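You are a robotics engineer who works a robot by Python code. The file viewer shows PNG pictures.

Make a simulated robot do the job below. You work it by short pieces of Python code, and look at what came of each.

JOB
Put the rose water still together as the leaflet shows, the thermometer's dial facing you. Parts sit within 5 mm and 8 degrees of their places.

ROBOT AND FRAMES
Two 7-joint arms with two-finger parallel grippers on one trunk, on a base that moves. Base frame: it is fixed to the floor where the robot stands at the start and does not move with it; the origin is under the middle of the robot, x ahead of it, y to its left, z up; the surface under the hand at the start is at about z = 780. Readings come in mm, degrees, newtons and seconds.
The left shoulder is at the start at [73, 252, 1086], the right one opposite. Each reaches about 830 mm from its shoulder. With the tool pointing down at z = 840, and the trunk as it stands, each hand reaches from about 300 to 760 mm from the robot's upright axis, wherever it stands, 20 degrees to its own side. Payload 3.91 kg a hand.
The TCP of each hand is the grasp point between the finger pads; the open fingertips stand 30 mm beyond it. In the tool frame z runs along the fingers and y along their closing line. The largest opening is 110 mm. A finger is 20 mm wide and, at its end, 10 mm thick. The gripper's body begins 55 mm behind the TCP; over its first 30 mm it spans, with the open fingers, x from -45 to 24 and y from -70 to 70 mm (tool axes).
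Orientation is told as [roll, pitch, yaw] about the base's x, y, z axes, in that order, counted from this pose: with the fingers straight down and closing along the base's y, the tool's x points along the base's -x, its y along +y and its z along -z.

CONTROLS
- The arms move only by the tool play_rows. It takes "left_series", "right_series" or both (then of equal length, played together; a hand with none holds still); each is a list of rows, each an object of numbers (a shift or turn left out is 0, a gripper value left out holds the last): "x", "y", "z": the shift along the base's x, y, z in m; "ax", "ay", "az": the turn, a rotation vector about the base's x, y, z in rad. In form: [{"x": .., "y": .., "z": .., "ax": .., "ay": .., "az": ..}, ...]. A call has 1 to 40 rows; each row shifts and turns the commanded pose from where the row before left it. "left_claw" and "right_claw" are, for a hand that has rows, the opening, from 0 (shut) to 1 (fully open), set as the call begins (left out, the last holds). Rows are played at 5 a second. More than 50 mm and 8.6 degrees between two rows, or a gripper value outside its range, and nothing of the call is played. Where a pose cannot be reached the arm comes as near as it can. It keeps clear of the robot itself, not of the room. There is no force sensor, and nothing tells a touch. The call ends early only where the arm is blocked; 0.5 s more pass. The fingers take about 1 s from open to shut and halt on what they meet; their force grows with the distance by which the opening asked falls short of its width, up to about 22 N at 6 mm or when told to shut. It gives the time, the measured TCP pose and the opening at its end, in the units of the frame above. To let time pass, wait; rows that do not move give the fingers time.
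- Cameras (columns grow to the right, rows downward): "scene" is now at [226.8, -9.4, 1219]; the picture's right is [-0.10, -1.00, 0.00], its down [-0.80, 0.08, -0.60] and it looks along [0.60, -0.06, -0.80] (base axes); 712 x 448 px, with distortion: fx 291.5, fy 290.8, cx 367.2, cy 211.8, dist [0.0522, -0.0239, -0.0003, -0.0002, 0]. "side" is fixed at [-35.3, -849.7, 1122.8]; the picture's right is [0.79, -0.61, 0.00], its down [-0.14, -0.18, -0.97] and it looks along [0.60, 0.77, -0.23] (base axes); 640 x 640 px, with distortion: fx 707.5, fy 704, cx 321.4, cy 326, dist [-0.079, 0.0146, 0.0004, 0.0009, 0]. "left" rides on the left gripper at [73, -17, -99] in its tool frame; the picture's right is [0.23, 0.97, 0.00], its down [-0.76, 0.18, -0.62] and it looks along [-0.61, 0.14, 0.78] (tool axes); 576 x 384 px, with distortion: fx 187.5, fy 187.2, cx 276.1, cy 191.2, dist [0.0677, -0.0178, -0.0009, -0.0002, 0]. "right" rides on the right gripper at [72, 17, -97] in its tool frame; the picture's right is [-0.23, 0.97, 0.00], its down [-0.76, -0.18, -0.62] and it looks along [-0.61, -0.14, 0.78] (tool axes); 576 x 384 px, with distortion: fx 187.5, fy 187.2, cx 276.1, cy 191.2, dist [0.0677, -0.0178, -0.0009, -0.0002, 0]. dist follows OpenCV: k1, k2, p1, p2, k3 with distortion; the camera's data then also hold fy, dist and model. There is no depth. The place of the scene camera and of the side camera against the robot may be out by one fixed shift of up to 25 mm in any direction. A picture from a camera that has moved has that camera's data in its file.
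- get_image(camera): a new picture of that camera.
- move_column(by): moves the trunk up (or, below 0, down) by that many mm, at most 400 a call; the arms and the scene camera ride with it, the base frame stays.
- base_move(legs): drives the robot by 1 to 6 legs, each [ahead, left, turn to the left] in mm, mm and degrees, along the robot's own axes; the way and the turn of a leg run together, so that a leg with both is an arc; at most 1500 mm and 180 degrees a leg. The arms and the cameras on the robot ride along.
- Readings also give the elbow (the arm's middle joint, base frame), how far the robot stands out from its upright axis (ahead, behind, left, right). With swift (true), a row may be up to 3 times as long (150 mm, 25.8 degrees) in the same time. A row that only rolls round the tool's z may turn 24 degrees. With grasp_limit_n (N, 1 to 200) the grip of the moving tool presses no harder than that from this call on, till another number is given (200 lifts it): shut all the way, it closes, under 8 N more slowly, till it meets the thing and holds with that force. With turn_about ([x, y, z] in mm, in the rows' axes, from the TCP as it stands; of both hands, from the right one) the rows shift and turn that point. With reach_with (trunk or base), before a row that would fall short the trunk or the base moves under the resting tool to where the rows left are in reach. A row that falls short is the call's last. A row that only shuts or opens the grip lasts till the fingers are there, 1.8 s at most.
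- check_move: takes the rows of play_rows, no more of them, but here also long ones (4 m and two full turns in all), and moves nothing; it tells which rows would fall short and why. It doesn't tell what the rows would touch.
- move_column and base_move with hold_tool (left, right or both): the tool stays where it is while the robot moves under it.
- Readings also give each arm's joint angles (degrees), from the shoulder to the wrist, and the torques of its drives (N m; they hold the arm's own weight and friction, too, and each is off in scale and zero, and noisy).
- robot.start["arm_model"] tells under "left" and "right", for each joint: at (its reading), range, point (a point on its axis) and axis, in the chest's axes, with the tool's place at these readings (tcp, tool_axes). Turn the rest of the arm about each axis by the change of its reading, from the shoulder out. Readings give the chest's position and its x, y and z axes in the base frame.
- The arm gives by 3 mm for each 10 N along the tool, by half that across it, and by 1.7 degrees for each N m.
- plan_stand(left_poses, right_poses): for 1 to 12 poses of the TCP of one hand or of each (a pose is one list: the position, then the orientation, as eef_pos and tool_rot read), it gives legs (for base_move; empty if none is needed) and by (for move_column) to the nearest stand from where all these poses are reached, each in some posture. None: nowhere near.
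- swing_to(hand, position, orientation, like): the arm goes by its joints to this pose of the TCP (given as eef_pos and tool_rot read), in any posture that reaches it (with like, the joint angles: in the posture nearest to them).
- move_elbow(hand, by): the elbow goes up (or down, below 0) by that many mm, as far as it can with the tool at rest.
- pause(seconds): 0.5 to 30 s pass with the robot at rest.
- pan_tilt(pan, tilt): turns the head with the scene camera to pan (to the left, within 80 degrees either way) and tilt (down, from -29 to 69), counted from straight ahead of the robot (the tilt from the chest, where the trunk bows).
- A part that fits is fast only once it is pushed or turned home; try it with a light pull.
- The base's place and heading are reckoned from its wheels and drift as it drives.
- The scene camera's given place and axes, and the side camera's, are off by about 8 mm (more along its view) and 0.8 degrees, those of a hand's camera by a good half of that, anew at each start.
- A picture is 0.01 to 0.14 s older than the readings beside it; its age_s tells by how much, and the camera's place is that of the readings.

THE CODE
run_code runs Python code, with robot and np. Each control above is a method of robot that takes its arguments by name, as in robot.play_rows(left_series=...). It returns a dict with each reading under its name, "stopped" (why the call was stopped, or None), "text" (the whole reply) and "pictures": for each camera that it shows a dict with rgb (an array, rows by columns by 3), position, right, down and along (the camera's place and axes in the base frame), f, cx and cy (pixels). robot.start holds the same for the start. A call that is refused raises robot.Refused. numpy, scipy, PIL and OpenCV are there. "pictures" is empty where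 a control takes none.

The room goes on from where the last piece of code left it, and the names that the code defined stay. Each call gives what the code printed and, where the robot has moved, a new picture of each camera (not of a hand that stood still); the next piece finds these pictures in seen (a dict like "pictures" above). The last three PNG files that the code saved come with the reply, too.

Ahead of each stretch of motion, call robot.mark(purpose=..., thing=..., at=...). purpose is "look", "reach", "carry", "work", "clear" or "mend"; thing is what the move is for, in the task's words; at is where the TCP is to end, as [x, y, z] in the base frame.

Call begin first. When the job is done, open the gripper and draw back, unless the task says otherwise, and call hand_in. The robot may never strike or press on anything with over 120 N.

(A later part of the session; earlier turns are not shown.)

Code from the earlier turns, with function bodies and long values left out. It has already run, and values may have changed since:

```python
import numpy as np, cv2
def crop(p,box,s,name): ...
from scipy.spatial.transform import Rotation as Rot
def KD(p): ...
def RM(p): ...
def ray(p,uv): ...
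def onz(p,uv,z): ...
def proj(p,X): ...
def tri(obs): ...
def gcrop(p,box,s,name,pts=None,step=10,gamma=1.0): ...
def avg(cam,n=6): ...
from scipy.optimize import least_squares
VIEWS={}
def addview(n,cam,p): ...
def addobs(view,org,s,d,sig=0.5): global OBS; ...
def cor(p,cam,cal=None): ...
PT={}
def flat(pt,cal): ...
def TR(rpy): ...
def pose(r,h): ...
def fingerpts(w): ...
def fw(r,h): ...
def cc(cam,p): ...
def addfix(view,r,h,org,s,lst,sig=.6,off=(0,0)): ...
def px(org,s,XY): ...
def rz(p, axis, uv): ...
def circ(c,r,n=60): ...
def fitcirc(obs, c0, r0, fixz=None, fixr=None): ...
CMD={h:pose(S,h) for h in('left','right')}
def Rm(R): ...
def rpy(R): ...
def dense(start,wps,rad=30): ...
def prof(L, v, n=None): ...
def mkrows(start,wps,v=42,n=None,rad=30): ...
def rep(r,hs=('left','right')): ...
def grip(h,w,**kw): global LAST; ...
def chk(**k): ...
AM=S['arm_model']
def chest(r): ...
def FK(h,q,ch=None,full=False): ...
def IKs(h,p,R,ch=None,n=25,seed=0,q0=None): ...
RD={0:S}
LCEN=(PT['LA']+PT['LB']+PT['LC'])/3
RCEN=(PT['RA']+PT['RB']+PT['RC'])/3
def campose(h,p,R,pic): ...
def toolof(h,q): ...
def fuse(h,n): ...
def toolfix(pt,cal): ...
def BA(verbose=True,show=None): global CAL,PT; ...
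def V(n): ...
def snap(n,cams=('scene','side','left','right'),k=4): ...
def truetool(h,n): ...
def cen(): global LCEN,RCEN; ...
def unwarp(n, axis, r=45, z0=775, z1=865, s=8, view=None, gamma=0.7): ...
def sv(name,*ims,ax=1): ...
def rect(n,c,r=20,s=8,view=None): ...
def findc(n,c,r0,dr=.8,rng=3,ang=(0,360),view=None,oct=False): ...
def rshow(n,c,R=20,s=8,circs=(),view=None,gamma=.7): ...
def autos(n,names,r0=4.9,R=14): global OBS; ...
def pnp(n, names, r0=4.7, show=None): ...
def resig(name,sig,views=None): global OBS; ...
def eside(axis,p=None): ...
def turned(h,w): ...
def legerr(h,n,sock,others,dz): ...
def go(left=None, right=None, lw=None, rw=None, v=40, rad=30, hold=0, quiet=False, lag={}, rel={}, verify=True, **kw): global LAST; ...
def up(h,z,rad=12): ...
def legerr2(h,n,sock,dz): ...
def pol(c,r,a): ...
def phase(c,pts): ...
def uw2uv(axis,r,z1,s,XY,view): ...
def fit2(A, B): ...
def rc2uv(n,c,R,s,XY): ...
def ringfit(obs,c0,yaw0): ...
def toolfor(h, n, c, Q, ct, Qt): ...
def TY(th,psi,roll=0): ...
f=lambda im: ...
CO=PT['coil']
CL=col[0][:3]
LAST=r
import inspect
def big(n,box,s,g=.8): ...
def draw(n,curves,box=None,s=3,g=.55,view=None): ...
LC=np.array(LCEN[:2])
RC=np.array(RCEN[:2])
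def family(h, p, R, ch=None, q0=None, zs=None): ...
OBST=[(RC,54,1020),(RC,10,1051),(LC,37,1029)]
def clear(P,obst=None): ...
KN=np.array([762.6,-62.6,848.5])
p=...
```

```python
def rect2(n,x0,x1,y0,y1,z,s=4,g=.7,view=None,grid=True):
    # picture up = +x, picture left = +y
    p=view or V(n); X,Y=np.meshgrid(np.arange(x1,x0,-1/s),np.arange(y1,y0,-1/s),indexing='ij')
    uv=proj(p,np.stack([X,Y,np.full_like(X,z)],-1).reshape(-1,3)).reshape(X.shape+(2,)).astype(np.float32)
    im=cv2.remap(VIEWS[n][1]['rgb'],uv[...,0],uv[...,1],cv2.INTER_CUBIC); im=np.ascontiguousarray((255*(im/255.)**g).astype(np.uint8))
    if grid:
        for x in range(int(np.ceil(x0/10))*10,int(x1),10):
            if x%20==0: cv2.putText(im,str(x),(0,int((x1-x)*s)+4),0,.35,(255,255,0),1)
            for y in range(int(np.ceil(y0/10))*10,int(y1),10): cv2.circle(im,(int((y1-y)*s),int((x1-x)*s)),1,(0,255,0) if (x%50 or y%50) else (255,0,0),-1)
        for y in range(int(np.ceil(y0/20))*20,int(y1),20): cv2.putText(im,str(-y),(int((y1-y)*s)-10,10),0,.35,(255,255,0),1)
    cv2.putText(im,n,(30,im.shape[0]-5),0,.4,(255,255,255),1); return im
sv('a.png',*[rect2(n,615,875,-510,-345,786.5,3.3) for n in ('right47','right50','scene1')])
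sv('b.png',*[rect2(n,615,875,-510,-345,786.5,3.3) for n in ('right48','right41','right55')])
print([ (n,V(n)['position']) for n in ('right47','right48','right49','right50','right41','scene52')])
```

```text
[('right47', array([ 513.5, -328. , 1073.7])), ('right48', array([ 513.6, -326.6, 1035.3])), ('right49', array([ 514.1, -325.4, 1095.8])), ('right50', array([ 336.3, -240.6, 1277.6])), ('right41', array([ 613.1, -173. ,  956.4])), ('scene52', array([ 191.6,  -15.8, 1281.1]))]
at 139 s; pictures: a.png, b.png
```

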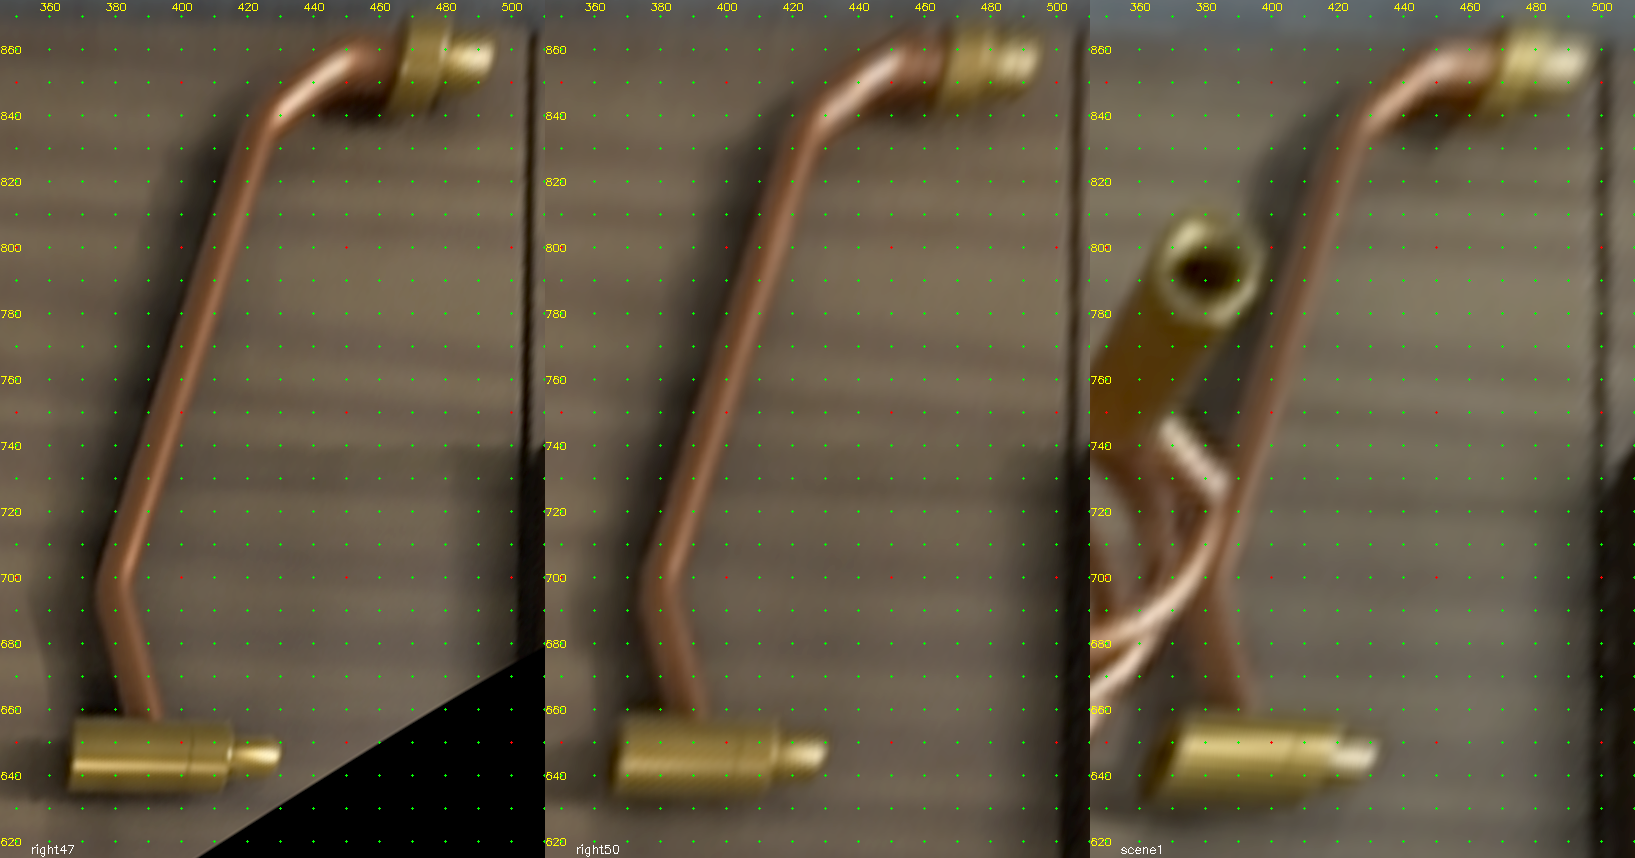

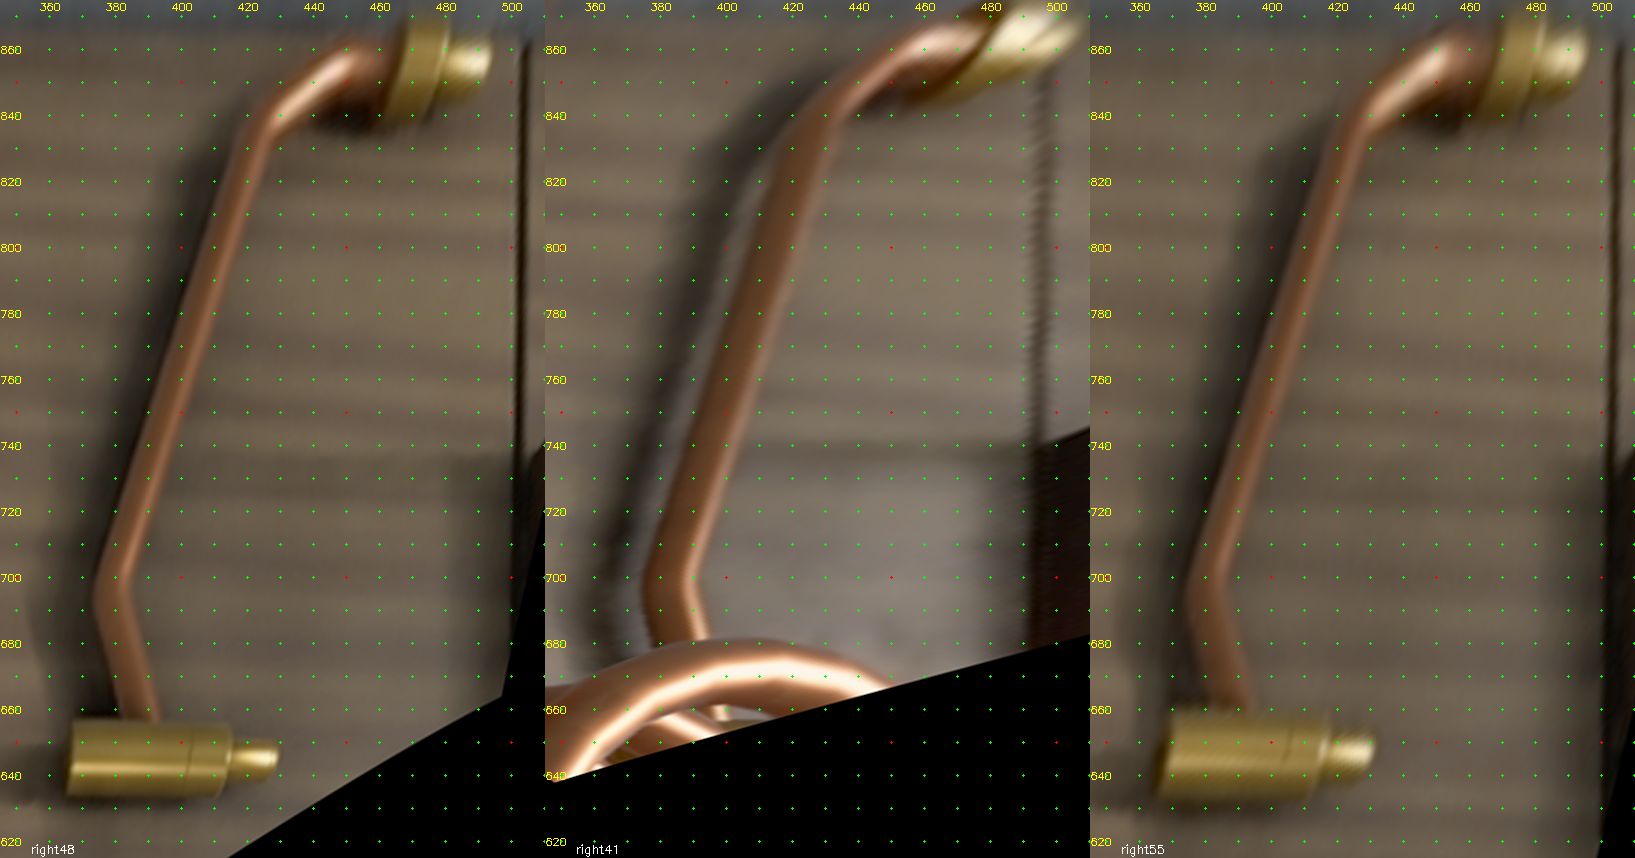

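```python
cp,cR=chest(LAST)
for dx in (60,75,90):
  for th,psi in ((35,35),(40,35)):
    R=TY(th,psi); p=KN-22*R[:,2]
    for q,P,e in family('right',p,R,ch=(cp+[dx,0,0],cR),q0=RD[42]['right_joint angles'],zs=(1090,1120)):
        print(dx,th,psi,q.round(),P[3].round(),P[5].round(),round(e,1),clear(P))
sh=np.array([75.,0,0])
Rs_=TY(35,35); gs=KN-22*Rs_[:,2]
Rs2=TY(35,60); ks=np.r_[426.6,31.5,1035.5]
print('R sieve',chk(right=[up('right',1105),(np.array([600,-140,1090])-sh,Rs_),(gs-45*Rs_[:,2]-sh,Rs_),(gs-sh,Rs_)]))
print('R place',chk(right=[up('right',1125),(ks+[0,0,85]-22*Rs2[:,2]-sh,Rs2),(ks-22*Rs2[:,2]-sh,Rs2)]))
for th,psi in ((30,-40),(30,-70),(40,-70),(40,-90)):
    Ro=TY(th,psi)
    print('L place',th,psi,chk(left=[up('left',1100),(np.array([426.6,31.5,1130])-24*Ro[:,2]-sh,Ro)]))
```

```text
60 35 35 [100.  18. -92.  62.  73. -44.  15.] [ 431. -325. 1090.] [ 663. -132. 1022.] 0.0 [ 80. 110. 240.]
60 35 35 [ 107.   17. -106.   62.   82.  -37.   17.] [ 438. -320. 1120.] [ 663. -132. 1022.] 0.0 [ 93. 116. 241.]
60 40 35 [100.  20. -95.  66.  69. -37.  20.] [ 428. -339. 1090.] [ 651. -141. 1011.] 0.0 [ 80. 114. 241.]
60 40 35 [ 107.   19. -108.   66.   76.  -31.   24.] [ 435. -333. 1120.] [ 651. -141. 1011.] 0.0 [ 91. 118. 241.]
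75 35 35 [100.  20. -93.  68.  70. -44.  19.] [ 443. -338. 1090.] [ 663. -132. 1022.] 0.0 [ 90. 122. 244.]
75 35 35 [ 106.   19. -105.   68.   77.  -38.   22.] [ 450. -334. 1120.] [ 663. -132. 1022.] 0.0 [101. 127. 245.]
75 40 35 [100.  22. -95.  71.  65. -38.  25.] [ 439. -351. 1090.] [ 651. -141. 1011.] 0.0 [ 89. 124. 244.]
75 40 35 [ 107.   21. -107.   71.   70.  -32.   29.] [ 447. -345. 1120.] [ 651. -141. 1011.] 0.0 [ 98. 128. 244.]
90 35 35 [100.  22. -93.  73.  66. -45.  24.] [ 455. -350. 1090.] [ 663. -132. 1022.] 0.0 [ 99. 132. 247.]
90 35 35 [ 106.   21. -105.   73.   72.  -39.   27.] [ 462. -345. 1120.] [ 663. -132. 1022.] 0.0 [109. 138. 248.]
90 40 35 [100.  24. -96.  76.  61. -39.  29.] [ 451. -362. 1090.] [ 651. -141. 1011.] 0.0 [ 97. 134. 245.]
90 40 35 [ 106.   23. -107.   76.   65.  -33.   34.] [ 459. -356. 1120.] [ 651. -141. 1011.] 0.0 [105. 138. 245.]
R sieve 13 rows: every row is in reach
R place 11 rows: every row is in reach
L place 30 -40 9 rows: every row is in reach
L place 30 -70 12 rows: every row is in reach
L place 40 -70 12 rows: every row is in reach
L place 40 -90 15 rows: every row is in reach
at 139 s; pictures: scene, side
```

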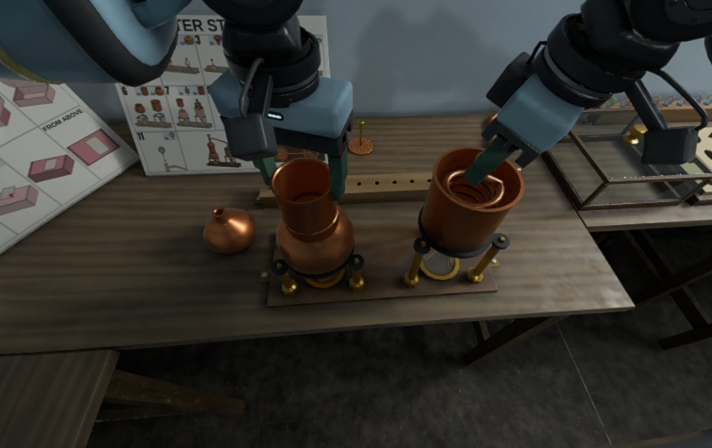

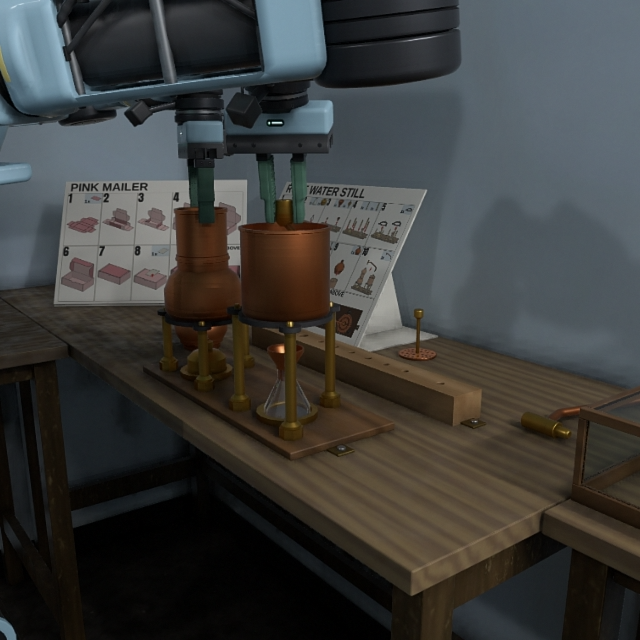

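```python
p=V('scene52')
print(onz(p,np.array([[100,349],[300,336],[500,319],[632,307],[118,351],[40,447]]),777.5).round())
for z in (0,300,700): print(z,onz(p,np.array([[150,447],[356,447],[600,447]]),z).round().tolist())
print(min(RD[n]['stands out'][0] for n in RD if 'stands out' in RD[n]), robot.start['stands out'])
sv('a.png',big('scene52',(0,280,712,448),2,.45))
sv('b.png',big('side52',(0,0,640,640),1.5,.5))
sh=np.array([90.,0,0])
for psi in (60,75,90):
    Rs2=TY(35,psi)
    print('R place',psi,chk(right=[up('right',1125),(ks+[0,0,85]-22*Rs2[:,2]-sh,Rs2),(ks-22*Rs2[:,2]-sh,Rs2)]))
sv('c.png',*[unwarp(n,PT['onion'],55,770,885,5,view=None) for n in ('left52','scene52')])
```

```text
[[ 328.  372.  778.]
 [ 317.   71.  778.]
 [ 316. -262.  778.]
 [ 317. -495.  778.]
 [ 323.  344.  778.]
 [ 209.  403.  778.]]
0 [[210.0, 681.0, 0.0], [142.0, 1.0, 0.0], [66.0, -827.0, 0.0]]
300 [[206.0, 518.0, 300.0], [154.0, -3.0, 300.0], [95.0, -637.0, 300.0]]
700 [[200.0, 300.0, 700.0], [169.0, -8.0, 700.0], [135.0, -384.0, 700.0]]
442.0 [476.0, 306.0, 474.0, 560.0]
R place 60 11 rows: every row is in reach
R place 75 11 rows: every row is in reach
R place 90 13 rows: every row is in reach
at 139 s; pictures: scene, side, a.png, b.png, c.png
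```

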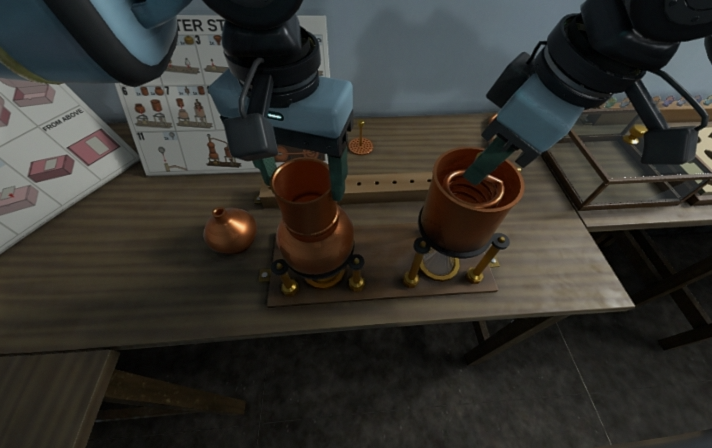

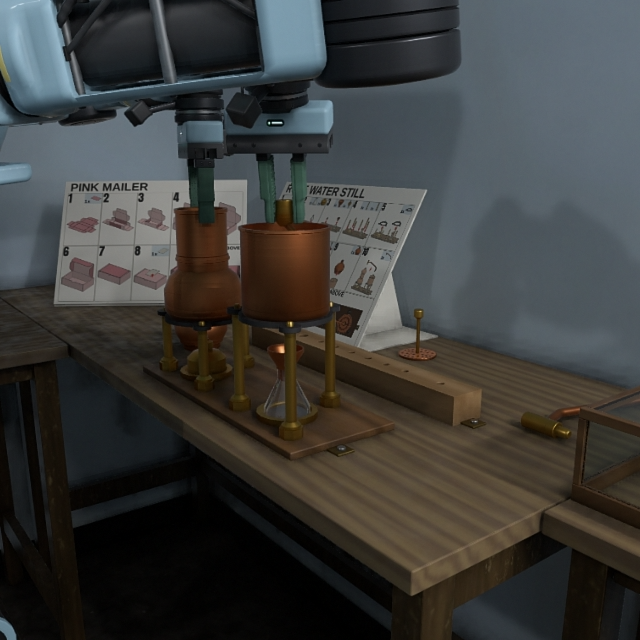

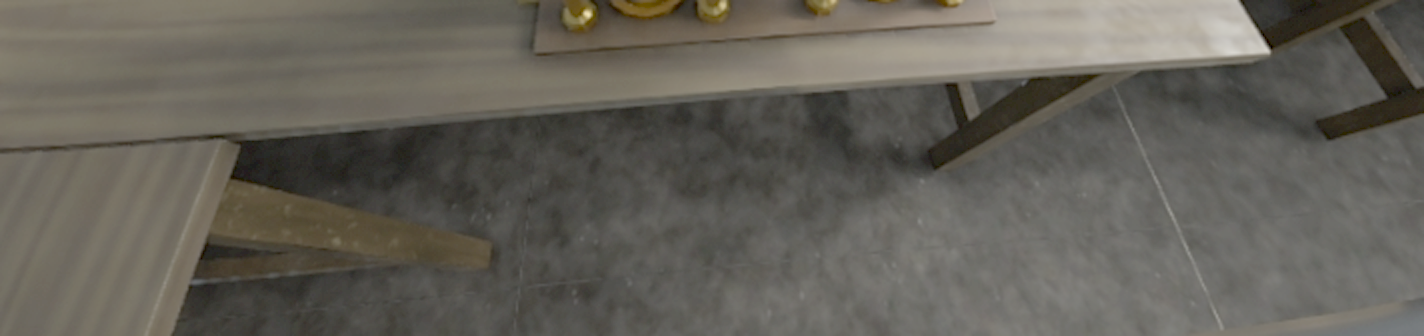

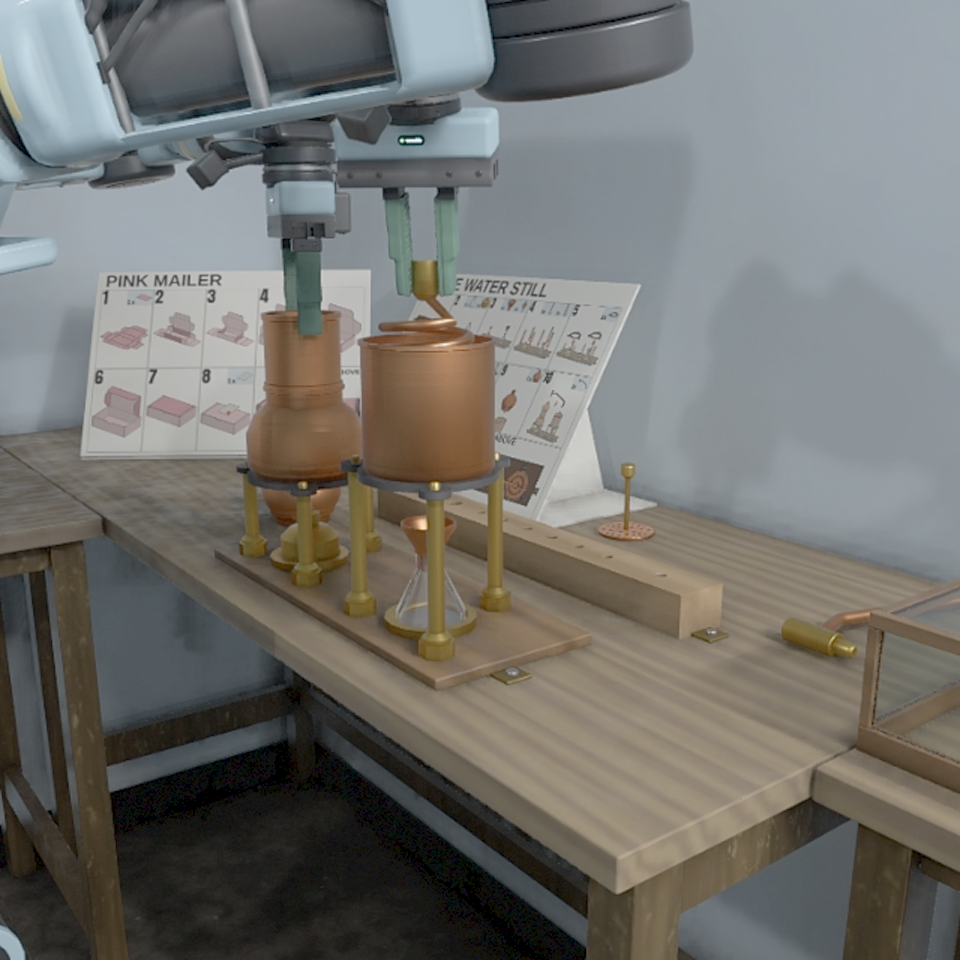

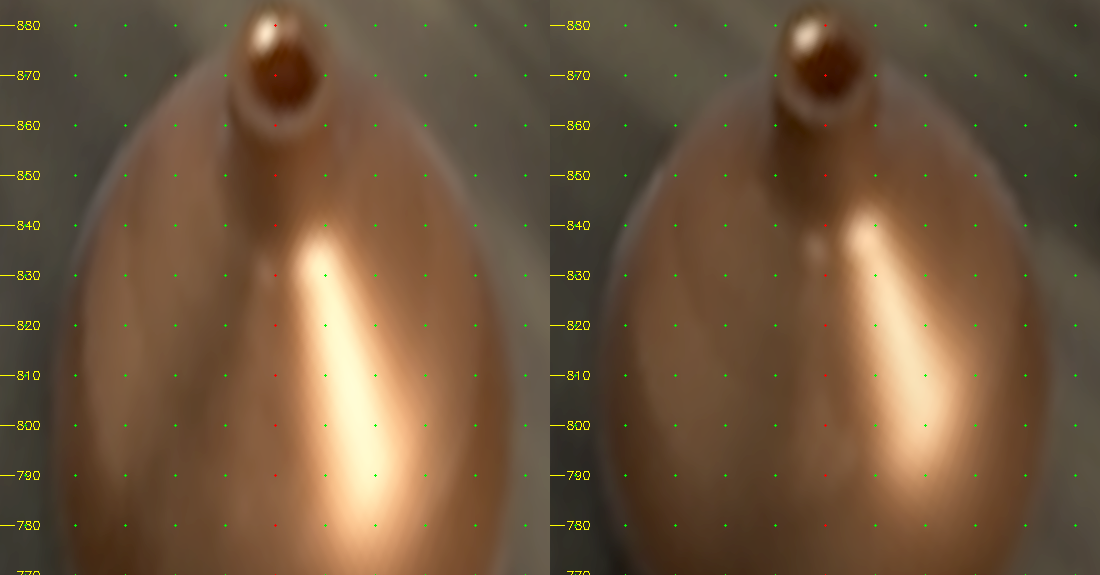

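```python
ON=np.array([507.9,199.9,864.5]); Ro=TY(30,-40); gon=ON-24*Ro[:,2]; pon=gon-45*Ro[:,2]
Rs_=TY(35,35); gs=KN-22*Rs_[:,2]; ps=gs-45*Rs_[:,2]
robot.mark(purpose='clear',thing='column and coil',at=list(pon-sh))
r=go(left=[up('left',1088),([418,160,1078],TY(12,-28)),(pon-sh,Ro)],right=[up('right',1108),([555,-135,1070],Rs_)],lw=92,rw=42,rel={'left':5,'right':5},v=42)
snap(56)
print(r['right_elbow'],r['left_elbow'],r['stands out'])
sv('a.png',unwarp('side56',RC,60,990,1070,6,view=V('side0')),unwarp('side56',LC,60,990,1070,6,view=V('side0')))
```

```text
left pos [390.7 221.6 925.1] rot [  0.3 -30.2 -40.1] w 91.7 | err [-0.8 -0.5  0.8] [ 0.1 -0.3  0.1] | q [ 94.  71. -88. 140.  57. -59.  35.]
right pos [ 555.7 -134.4 1070.7] rot [  0.1 -34.6  35.2] w 42.1 | err [0.7 0.6 0.7] [-0.2  0.4  0.3] | q [115.  44. -82. 109.  76. -68.  32.]
[315.5, -463.5, 1179.8] [181.2, 559.9, 1129.0] [595.0, 280.0, 620.0, 529.0]
at 142 s; pictures: scene, right, left, side, a.png
```

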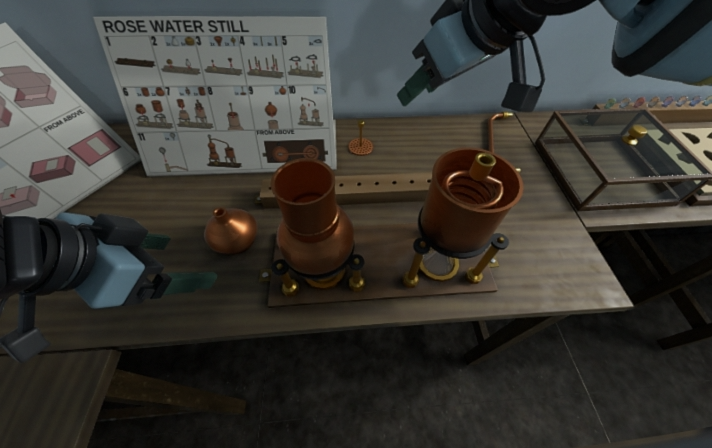

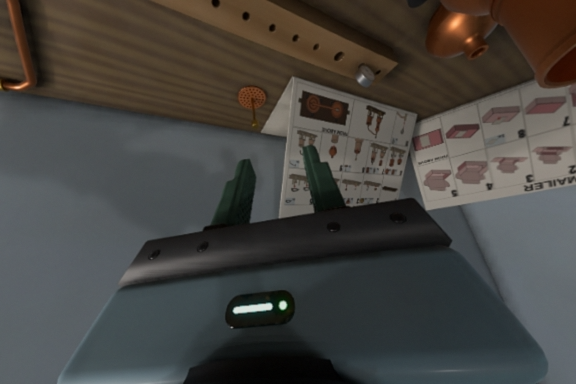

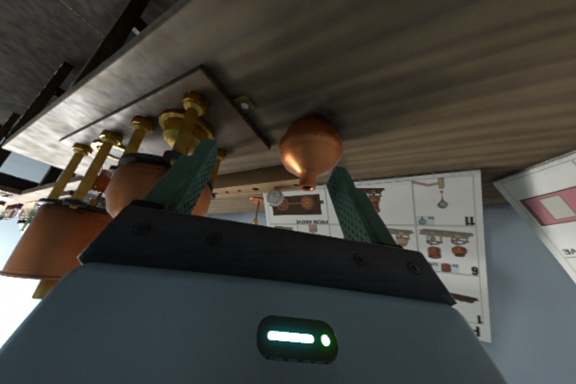

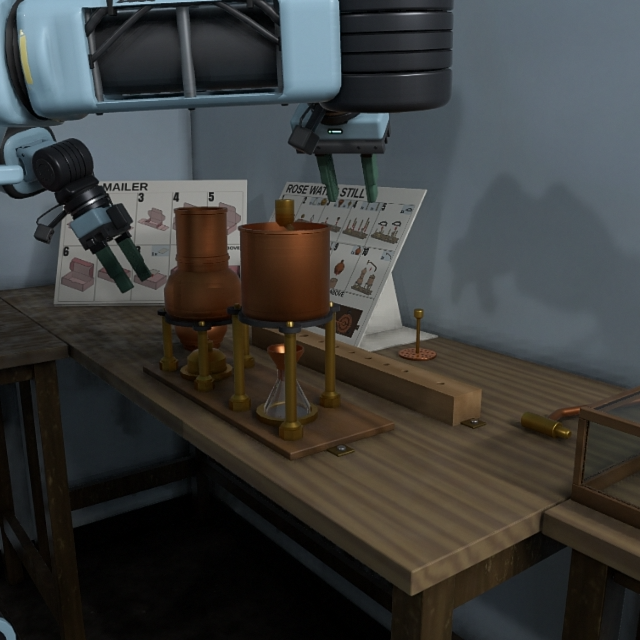

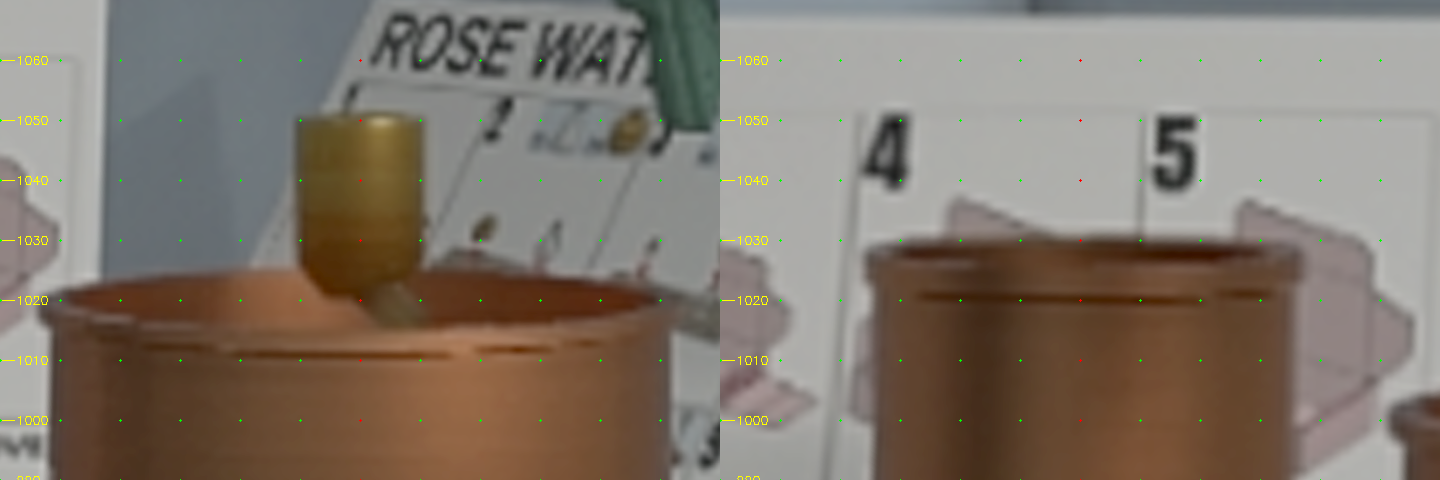

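```python
robot.mark(purpose='reach',thing='sieve',at=list(gs))
r=robot.base_move(legs=[[90,0,0]]); LAST=r
print(r['text'])
snap(57)
sv('a.png',big('left56',(260,160,490,260),6,.8)[::-1,::-1])
```

```text
time_s: 143.5
left_eef_pos: [483.6, 222.2, 925.6]
left_tool_rot: [0.2, -30.1, -39.9]
left_grip_width: 91.7
left_joint angles: [94.3, 71.2, -87.6, 139.8, 57.0, -59.1, 34.9]
left_joint torques: [9.31, 5.75, 5.35, 4.18, -0.2, 0.45, -0.08]
left_elbow: [274.7, 558.1, 1125.9]
right_eef_pos: [648.3, -134.7, 1070.2]
right_tool_rot: [-0.1, -34.8, 35.3]
right_grip_width: 42.1
right_joint angles: [115.0, 44.0, -82.0, 109.3, 75.9, -68.3, 32.6]
right_joint torques: [21.88, -0.69, 11.07, -0.6, -0.11, 0.39, -0.06]
right_elbow: [404.3, -463.4, 1183.5]
trunk travel left (down, up): [-430.0, 84.0]
robot x, y, heading: [87.6, -0.1, 0.1]
stands out: [595.0, 280.0, 620.0, 530.0]
chest position: [129.3, 1.0, 1177.8]
chest axes: [[0.9174, 0.0008, -0.3979], [-0.0009, 1.0, 0.0], [0.3979, 0.0003, 0.9175]]
head pan, tilt: [-5.6, 53.0]
at 144 s; pictures: scene, right, left, side, a.png
```

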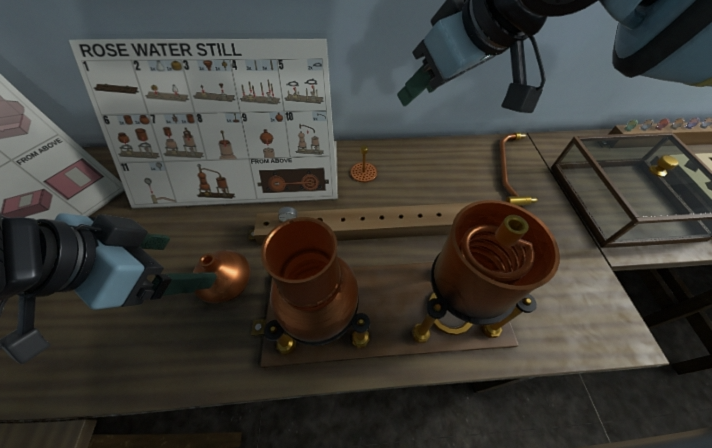

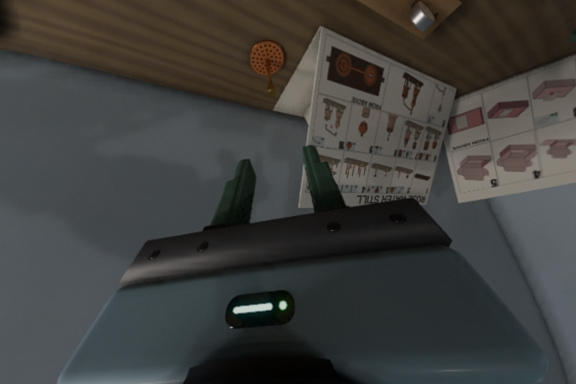

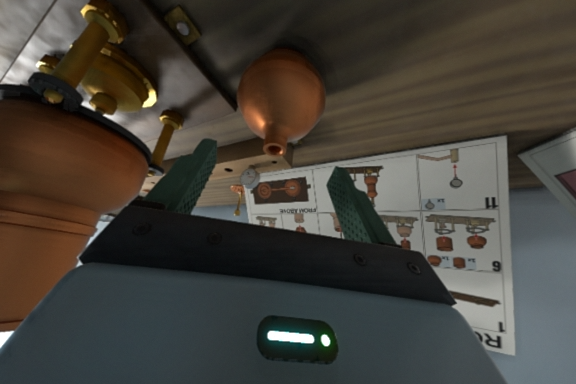

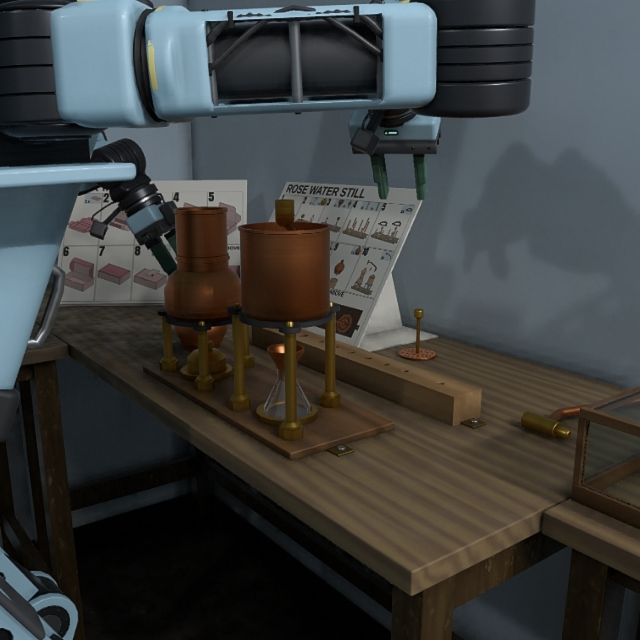

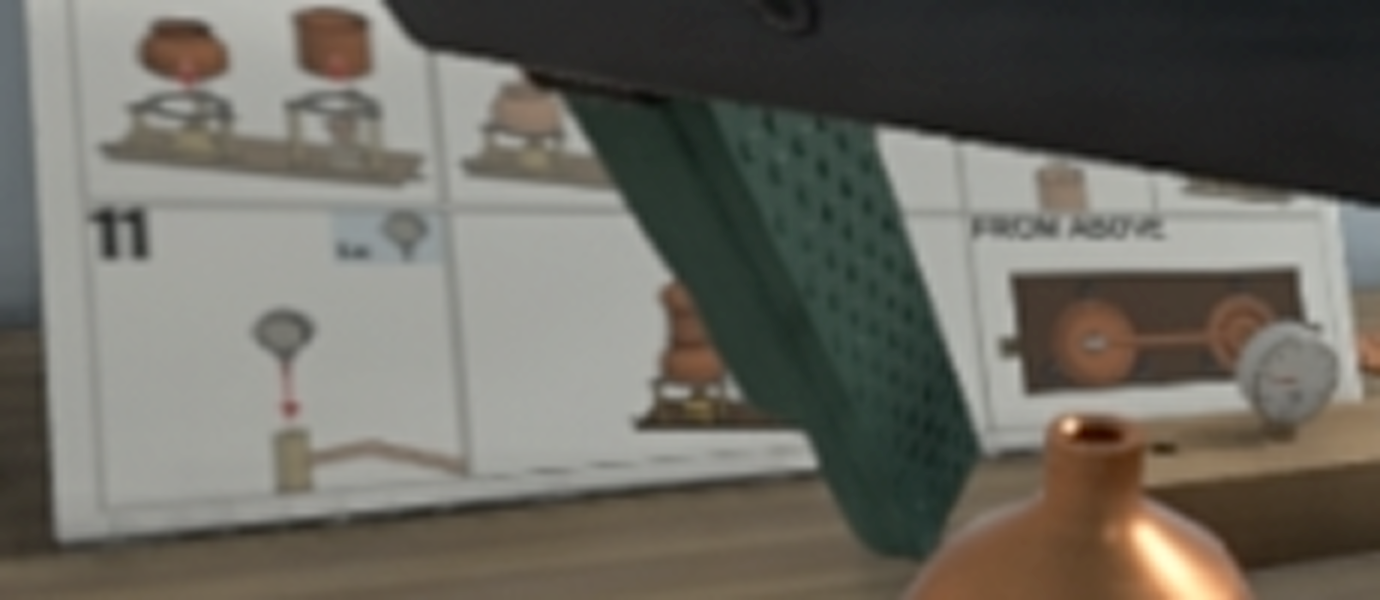

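```python
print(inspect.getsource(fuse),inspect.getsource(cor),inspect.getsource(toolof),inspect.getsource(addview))
for h in CMD: CMD[h]=(CMD[h][0]+[92.8,0.1,0],CMD[h][1])
snap(57)
for n in ('scene56','scene57'):
    print(n,V(n)['position'],findc(n,np.r_[LC,1028.5],32,dr=.8,rng=4),findc(n,np.r_[RC,1020],53,dr=1.2,rng=4))
ims=[]
for n in ('scene56','scene57'):
    ims.append(np.hstack([rshow(n,np.r_[RC,1050.5],20,6,[(np.r_[RC,1050.5],10.3)]),rshow(n,PT['onion'],20,6,[(PT['onion'],10.3)]),rshow(n,np.r_[KN[:2],780.5],40,3,[(np.r_[KN[:2],780.5],30.5)]),rshow(n,PT['scL'],20,6),rshow(n,PT['bNR'],20,6),rshow(n,np.r_[PT['l1'][:2],816],20,6)]))
sv('a.png',*ims,ax=0)
```

```text
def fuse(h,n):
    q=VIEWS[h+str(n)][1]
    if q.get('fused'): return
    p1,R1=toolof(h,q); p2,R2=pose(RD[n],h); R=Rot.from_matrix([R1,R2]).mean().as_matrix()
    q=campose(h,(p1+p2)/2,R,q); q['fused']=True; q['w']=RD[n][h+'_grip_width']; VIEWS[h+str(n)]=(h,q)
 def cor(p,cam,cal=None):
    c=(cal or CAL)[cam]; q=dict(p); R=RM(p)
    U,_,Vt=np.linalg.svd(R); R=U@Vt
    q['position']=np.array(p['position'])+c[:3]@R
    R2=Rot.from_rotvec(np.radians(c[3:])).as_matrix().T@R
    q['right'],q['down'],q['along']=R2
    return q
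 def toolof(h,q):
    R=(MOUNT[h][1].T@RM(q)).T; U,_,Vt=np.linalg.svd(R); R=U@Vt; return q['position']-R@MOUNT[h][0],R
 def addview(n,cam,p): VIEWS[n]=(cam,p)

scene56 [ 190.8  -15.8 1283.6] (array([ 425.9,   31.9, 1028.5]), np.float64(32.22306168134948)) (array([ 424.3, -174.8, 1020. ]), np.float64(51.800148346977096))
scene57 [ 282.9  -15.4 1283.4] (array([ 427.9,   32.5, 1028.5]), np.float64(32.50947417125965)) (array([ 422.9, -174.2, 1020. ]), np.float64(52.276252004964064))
at 144 s; pictures: a.png
```

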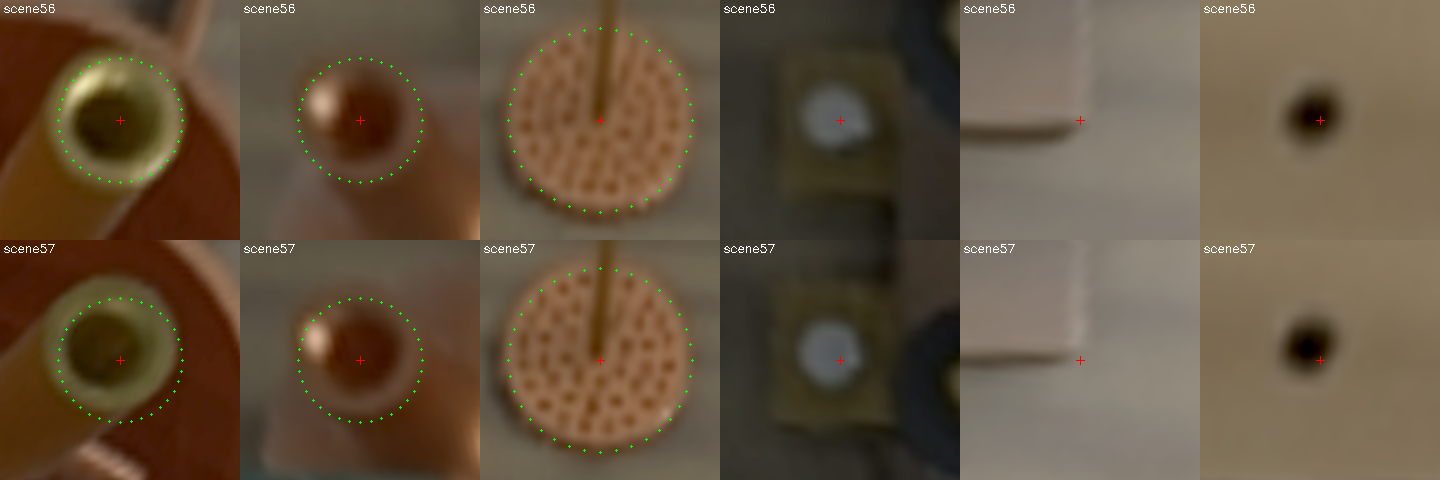

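```python
OW=np.array([1.5,.5,0])
for q,P,e in family('right',ps+OW,Rs_,zs=(1110,1140)): print(q.round(),P[3].round(),P[5].round(),round(e,1),clear(P))
r=go(right=[(ps+OW,Rs_)],v=42,rw=36)
print(r['right_elbow'])
snap(58,('right','side','scene'))
sv('a.png',unwarp('right58',KN+OW,45,765,875,6),unwarp('left57',ON+OW,55,775,885,6))
```

```text
[102.  28. -92.  83.  65. -49.  28.] [ 450. -382. 1110.] [ 643. -147. 1059.] 0.0 [116. 144. 246.]
[ 109.   27. -103.   83.   70.  -43.   31.] [ 456. -378. 1140.] [ 643. -147. 1059.] 0.0 [125. 150. 246.]
right pos [731.2 -82.9 903.4] rot [  0.1 -34.8  35.5] w 36.3 | err [-1.4  1.2  0. ] [-0.   0.2  0.6] | q [100.  28. -89.  83.  64. -51.  26.]
[446.5, -381.0, 1101.6]
at 145 s; pictures: scene, right, side, a.png
```

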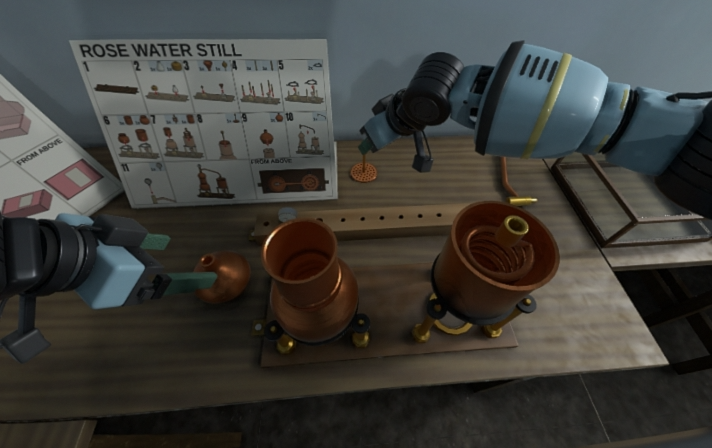

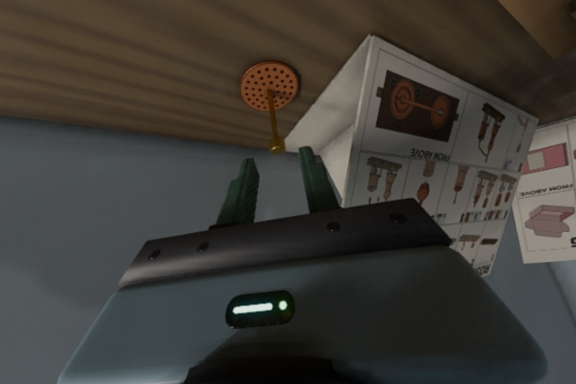

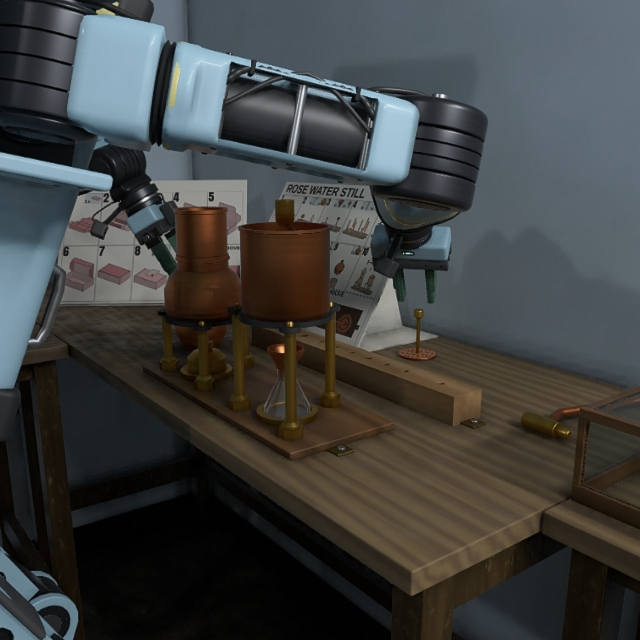

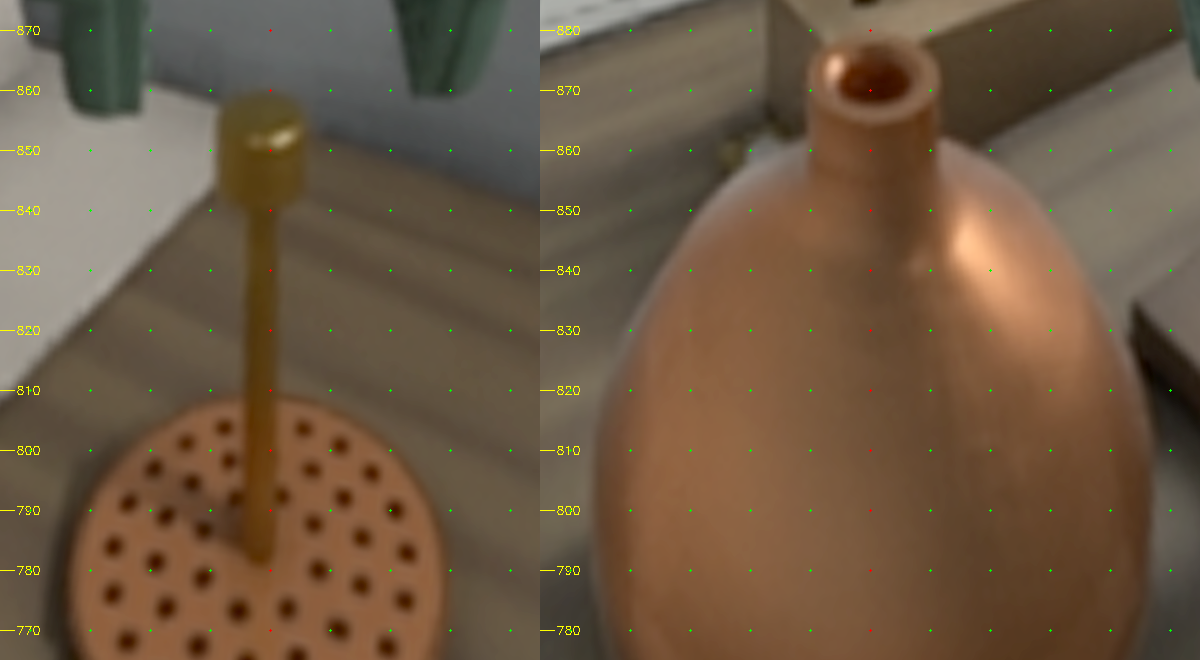

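```python
print(findc('left57',np.r_[(ON+OW)[:2],871.8],10.5,dr=.6,rng=3),findc('right58',np.r_[(KN+OW)[:2],780.5],30.5,dr=.8,rng=4))
robot.mark(purpose='reach',thing='sieve and onion head',at=list(gs+OW))
r=go(right=[(gs+OW+[0.3,0.4,0],Rs_)],left=[(gon+OW+[-.3,-.2,0],Ro)],lw=42,v=18,hold=1)
snap(59,('right','left','side'))
sv('a.png',unwarp('right59',KN+OW,45,800,875,6),unwarp('left59',ON+OW,45,820,895,6),unwarp('side59',KN,35,810,885,6,view=V('side0')))
```

```text
(array([508.5, 198.7, 871.8]), np.float64(9.90084424203391)) (array([764.8, -58.9, 780.5]), np.float64(30.758611254000918))
left pos [499.4 206.8 885.2] rot [  0.2 -30.1 -39.9] w 42.1 | err [-0.5 -1.1 -0.1] [ 0.1 -0.2  0.2] | q [ 90.  66. -89. 134.  50. -57.  37.]
right pos [754.3 -68.1 867.7] rot [ -0.2 -34.8  35.4] w 36.3 | err [0.2 0.8 1.2] [-0.2  0.1  0.3] | q [ 97.  22. -89.  72.  65. -47.  22.]
at 147 s; pictures: scene, right, left, side, a.png
```

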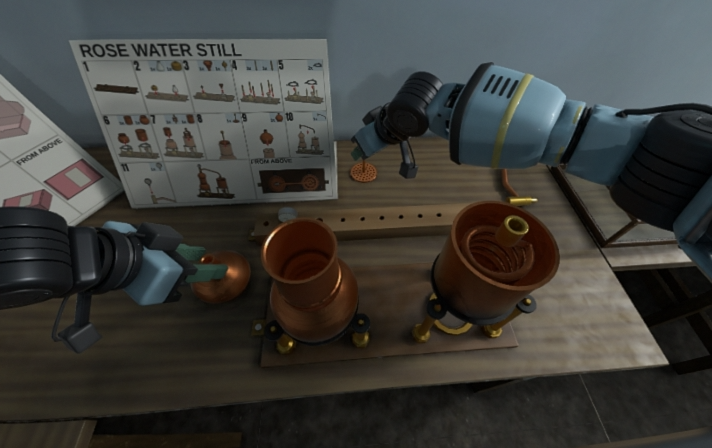

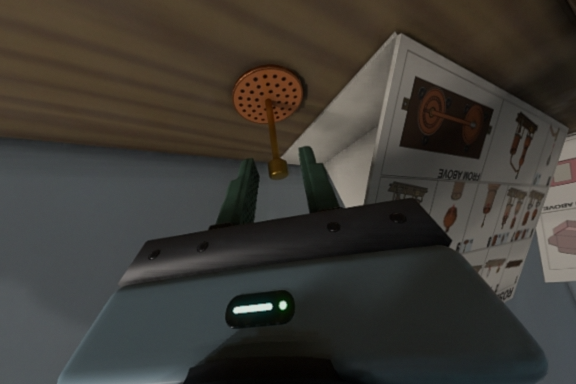

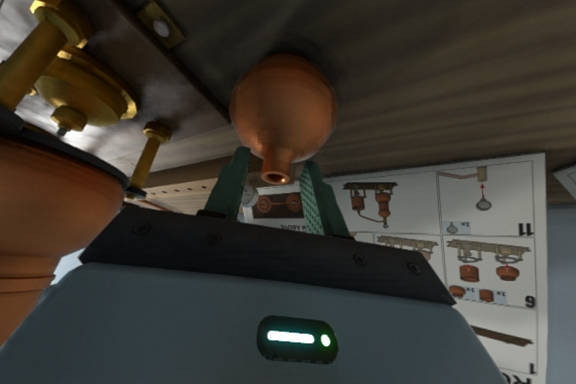

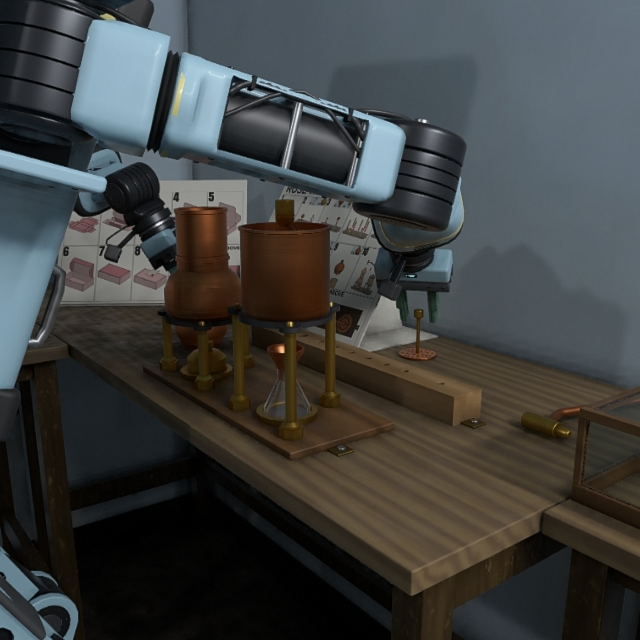

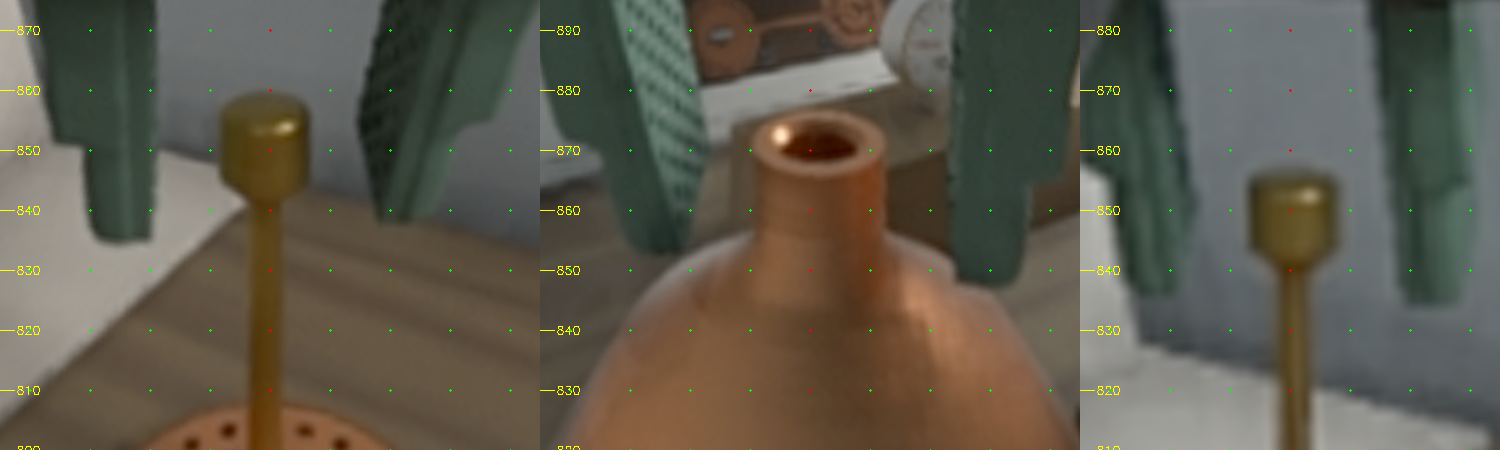

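```python
r=robot.play_rows(left_series=[dict(x=0.)],right_series=[dict(x=0.)],left_claw=0,right_claw=0); LAST=r; rep(r,['left','right'])
snap(60,('right','left','side'))
sv('a.png',unwarp('right60',KN+OW,45,760,875,6),unwarp('left60',ON+OW,55,780,895,6),unwarp('side60',KN,35,765,880,6,view=V('side0')))
```

```text
left pos [499.4 206.8 885.2] rot [  0.1 -30.1 -39.9] w 21.3 | err [-0.5 -1.1 -0.1] [ 0.  -0.1  0.2] | q [ 90.  66. -89. 134.  50. -57.  37.]
right pos [754.2 -68.2 867.7] rot [ -0.2 -34.8  35.4] w 14.4 | err [0.1 0.7 1.2] [-0.2  0.1  0.3] | q [ 97.  22. -89.  72.  65. -47.  22.]
at 148 s; pictures: scene, right, left, side, a.png
```

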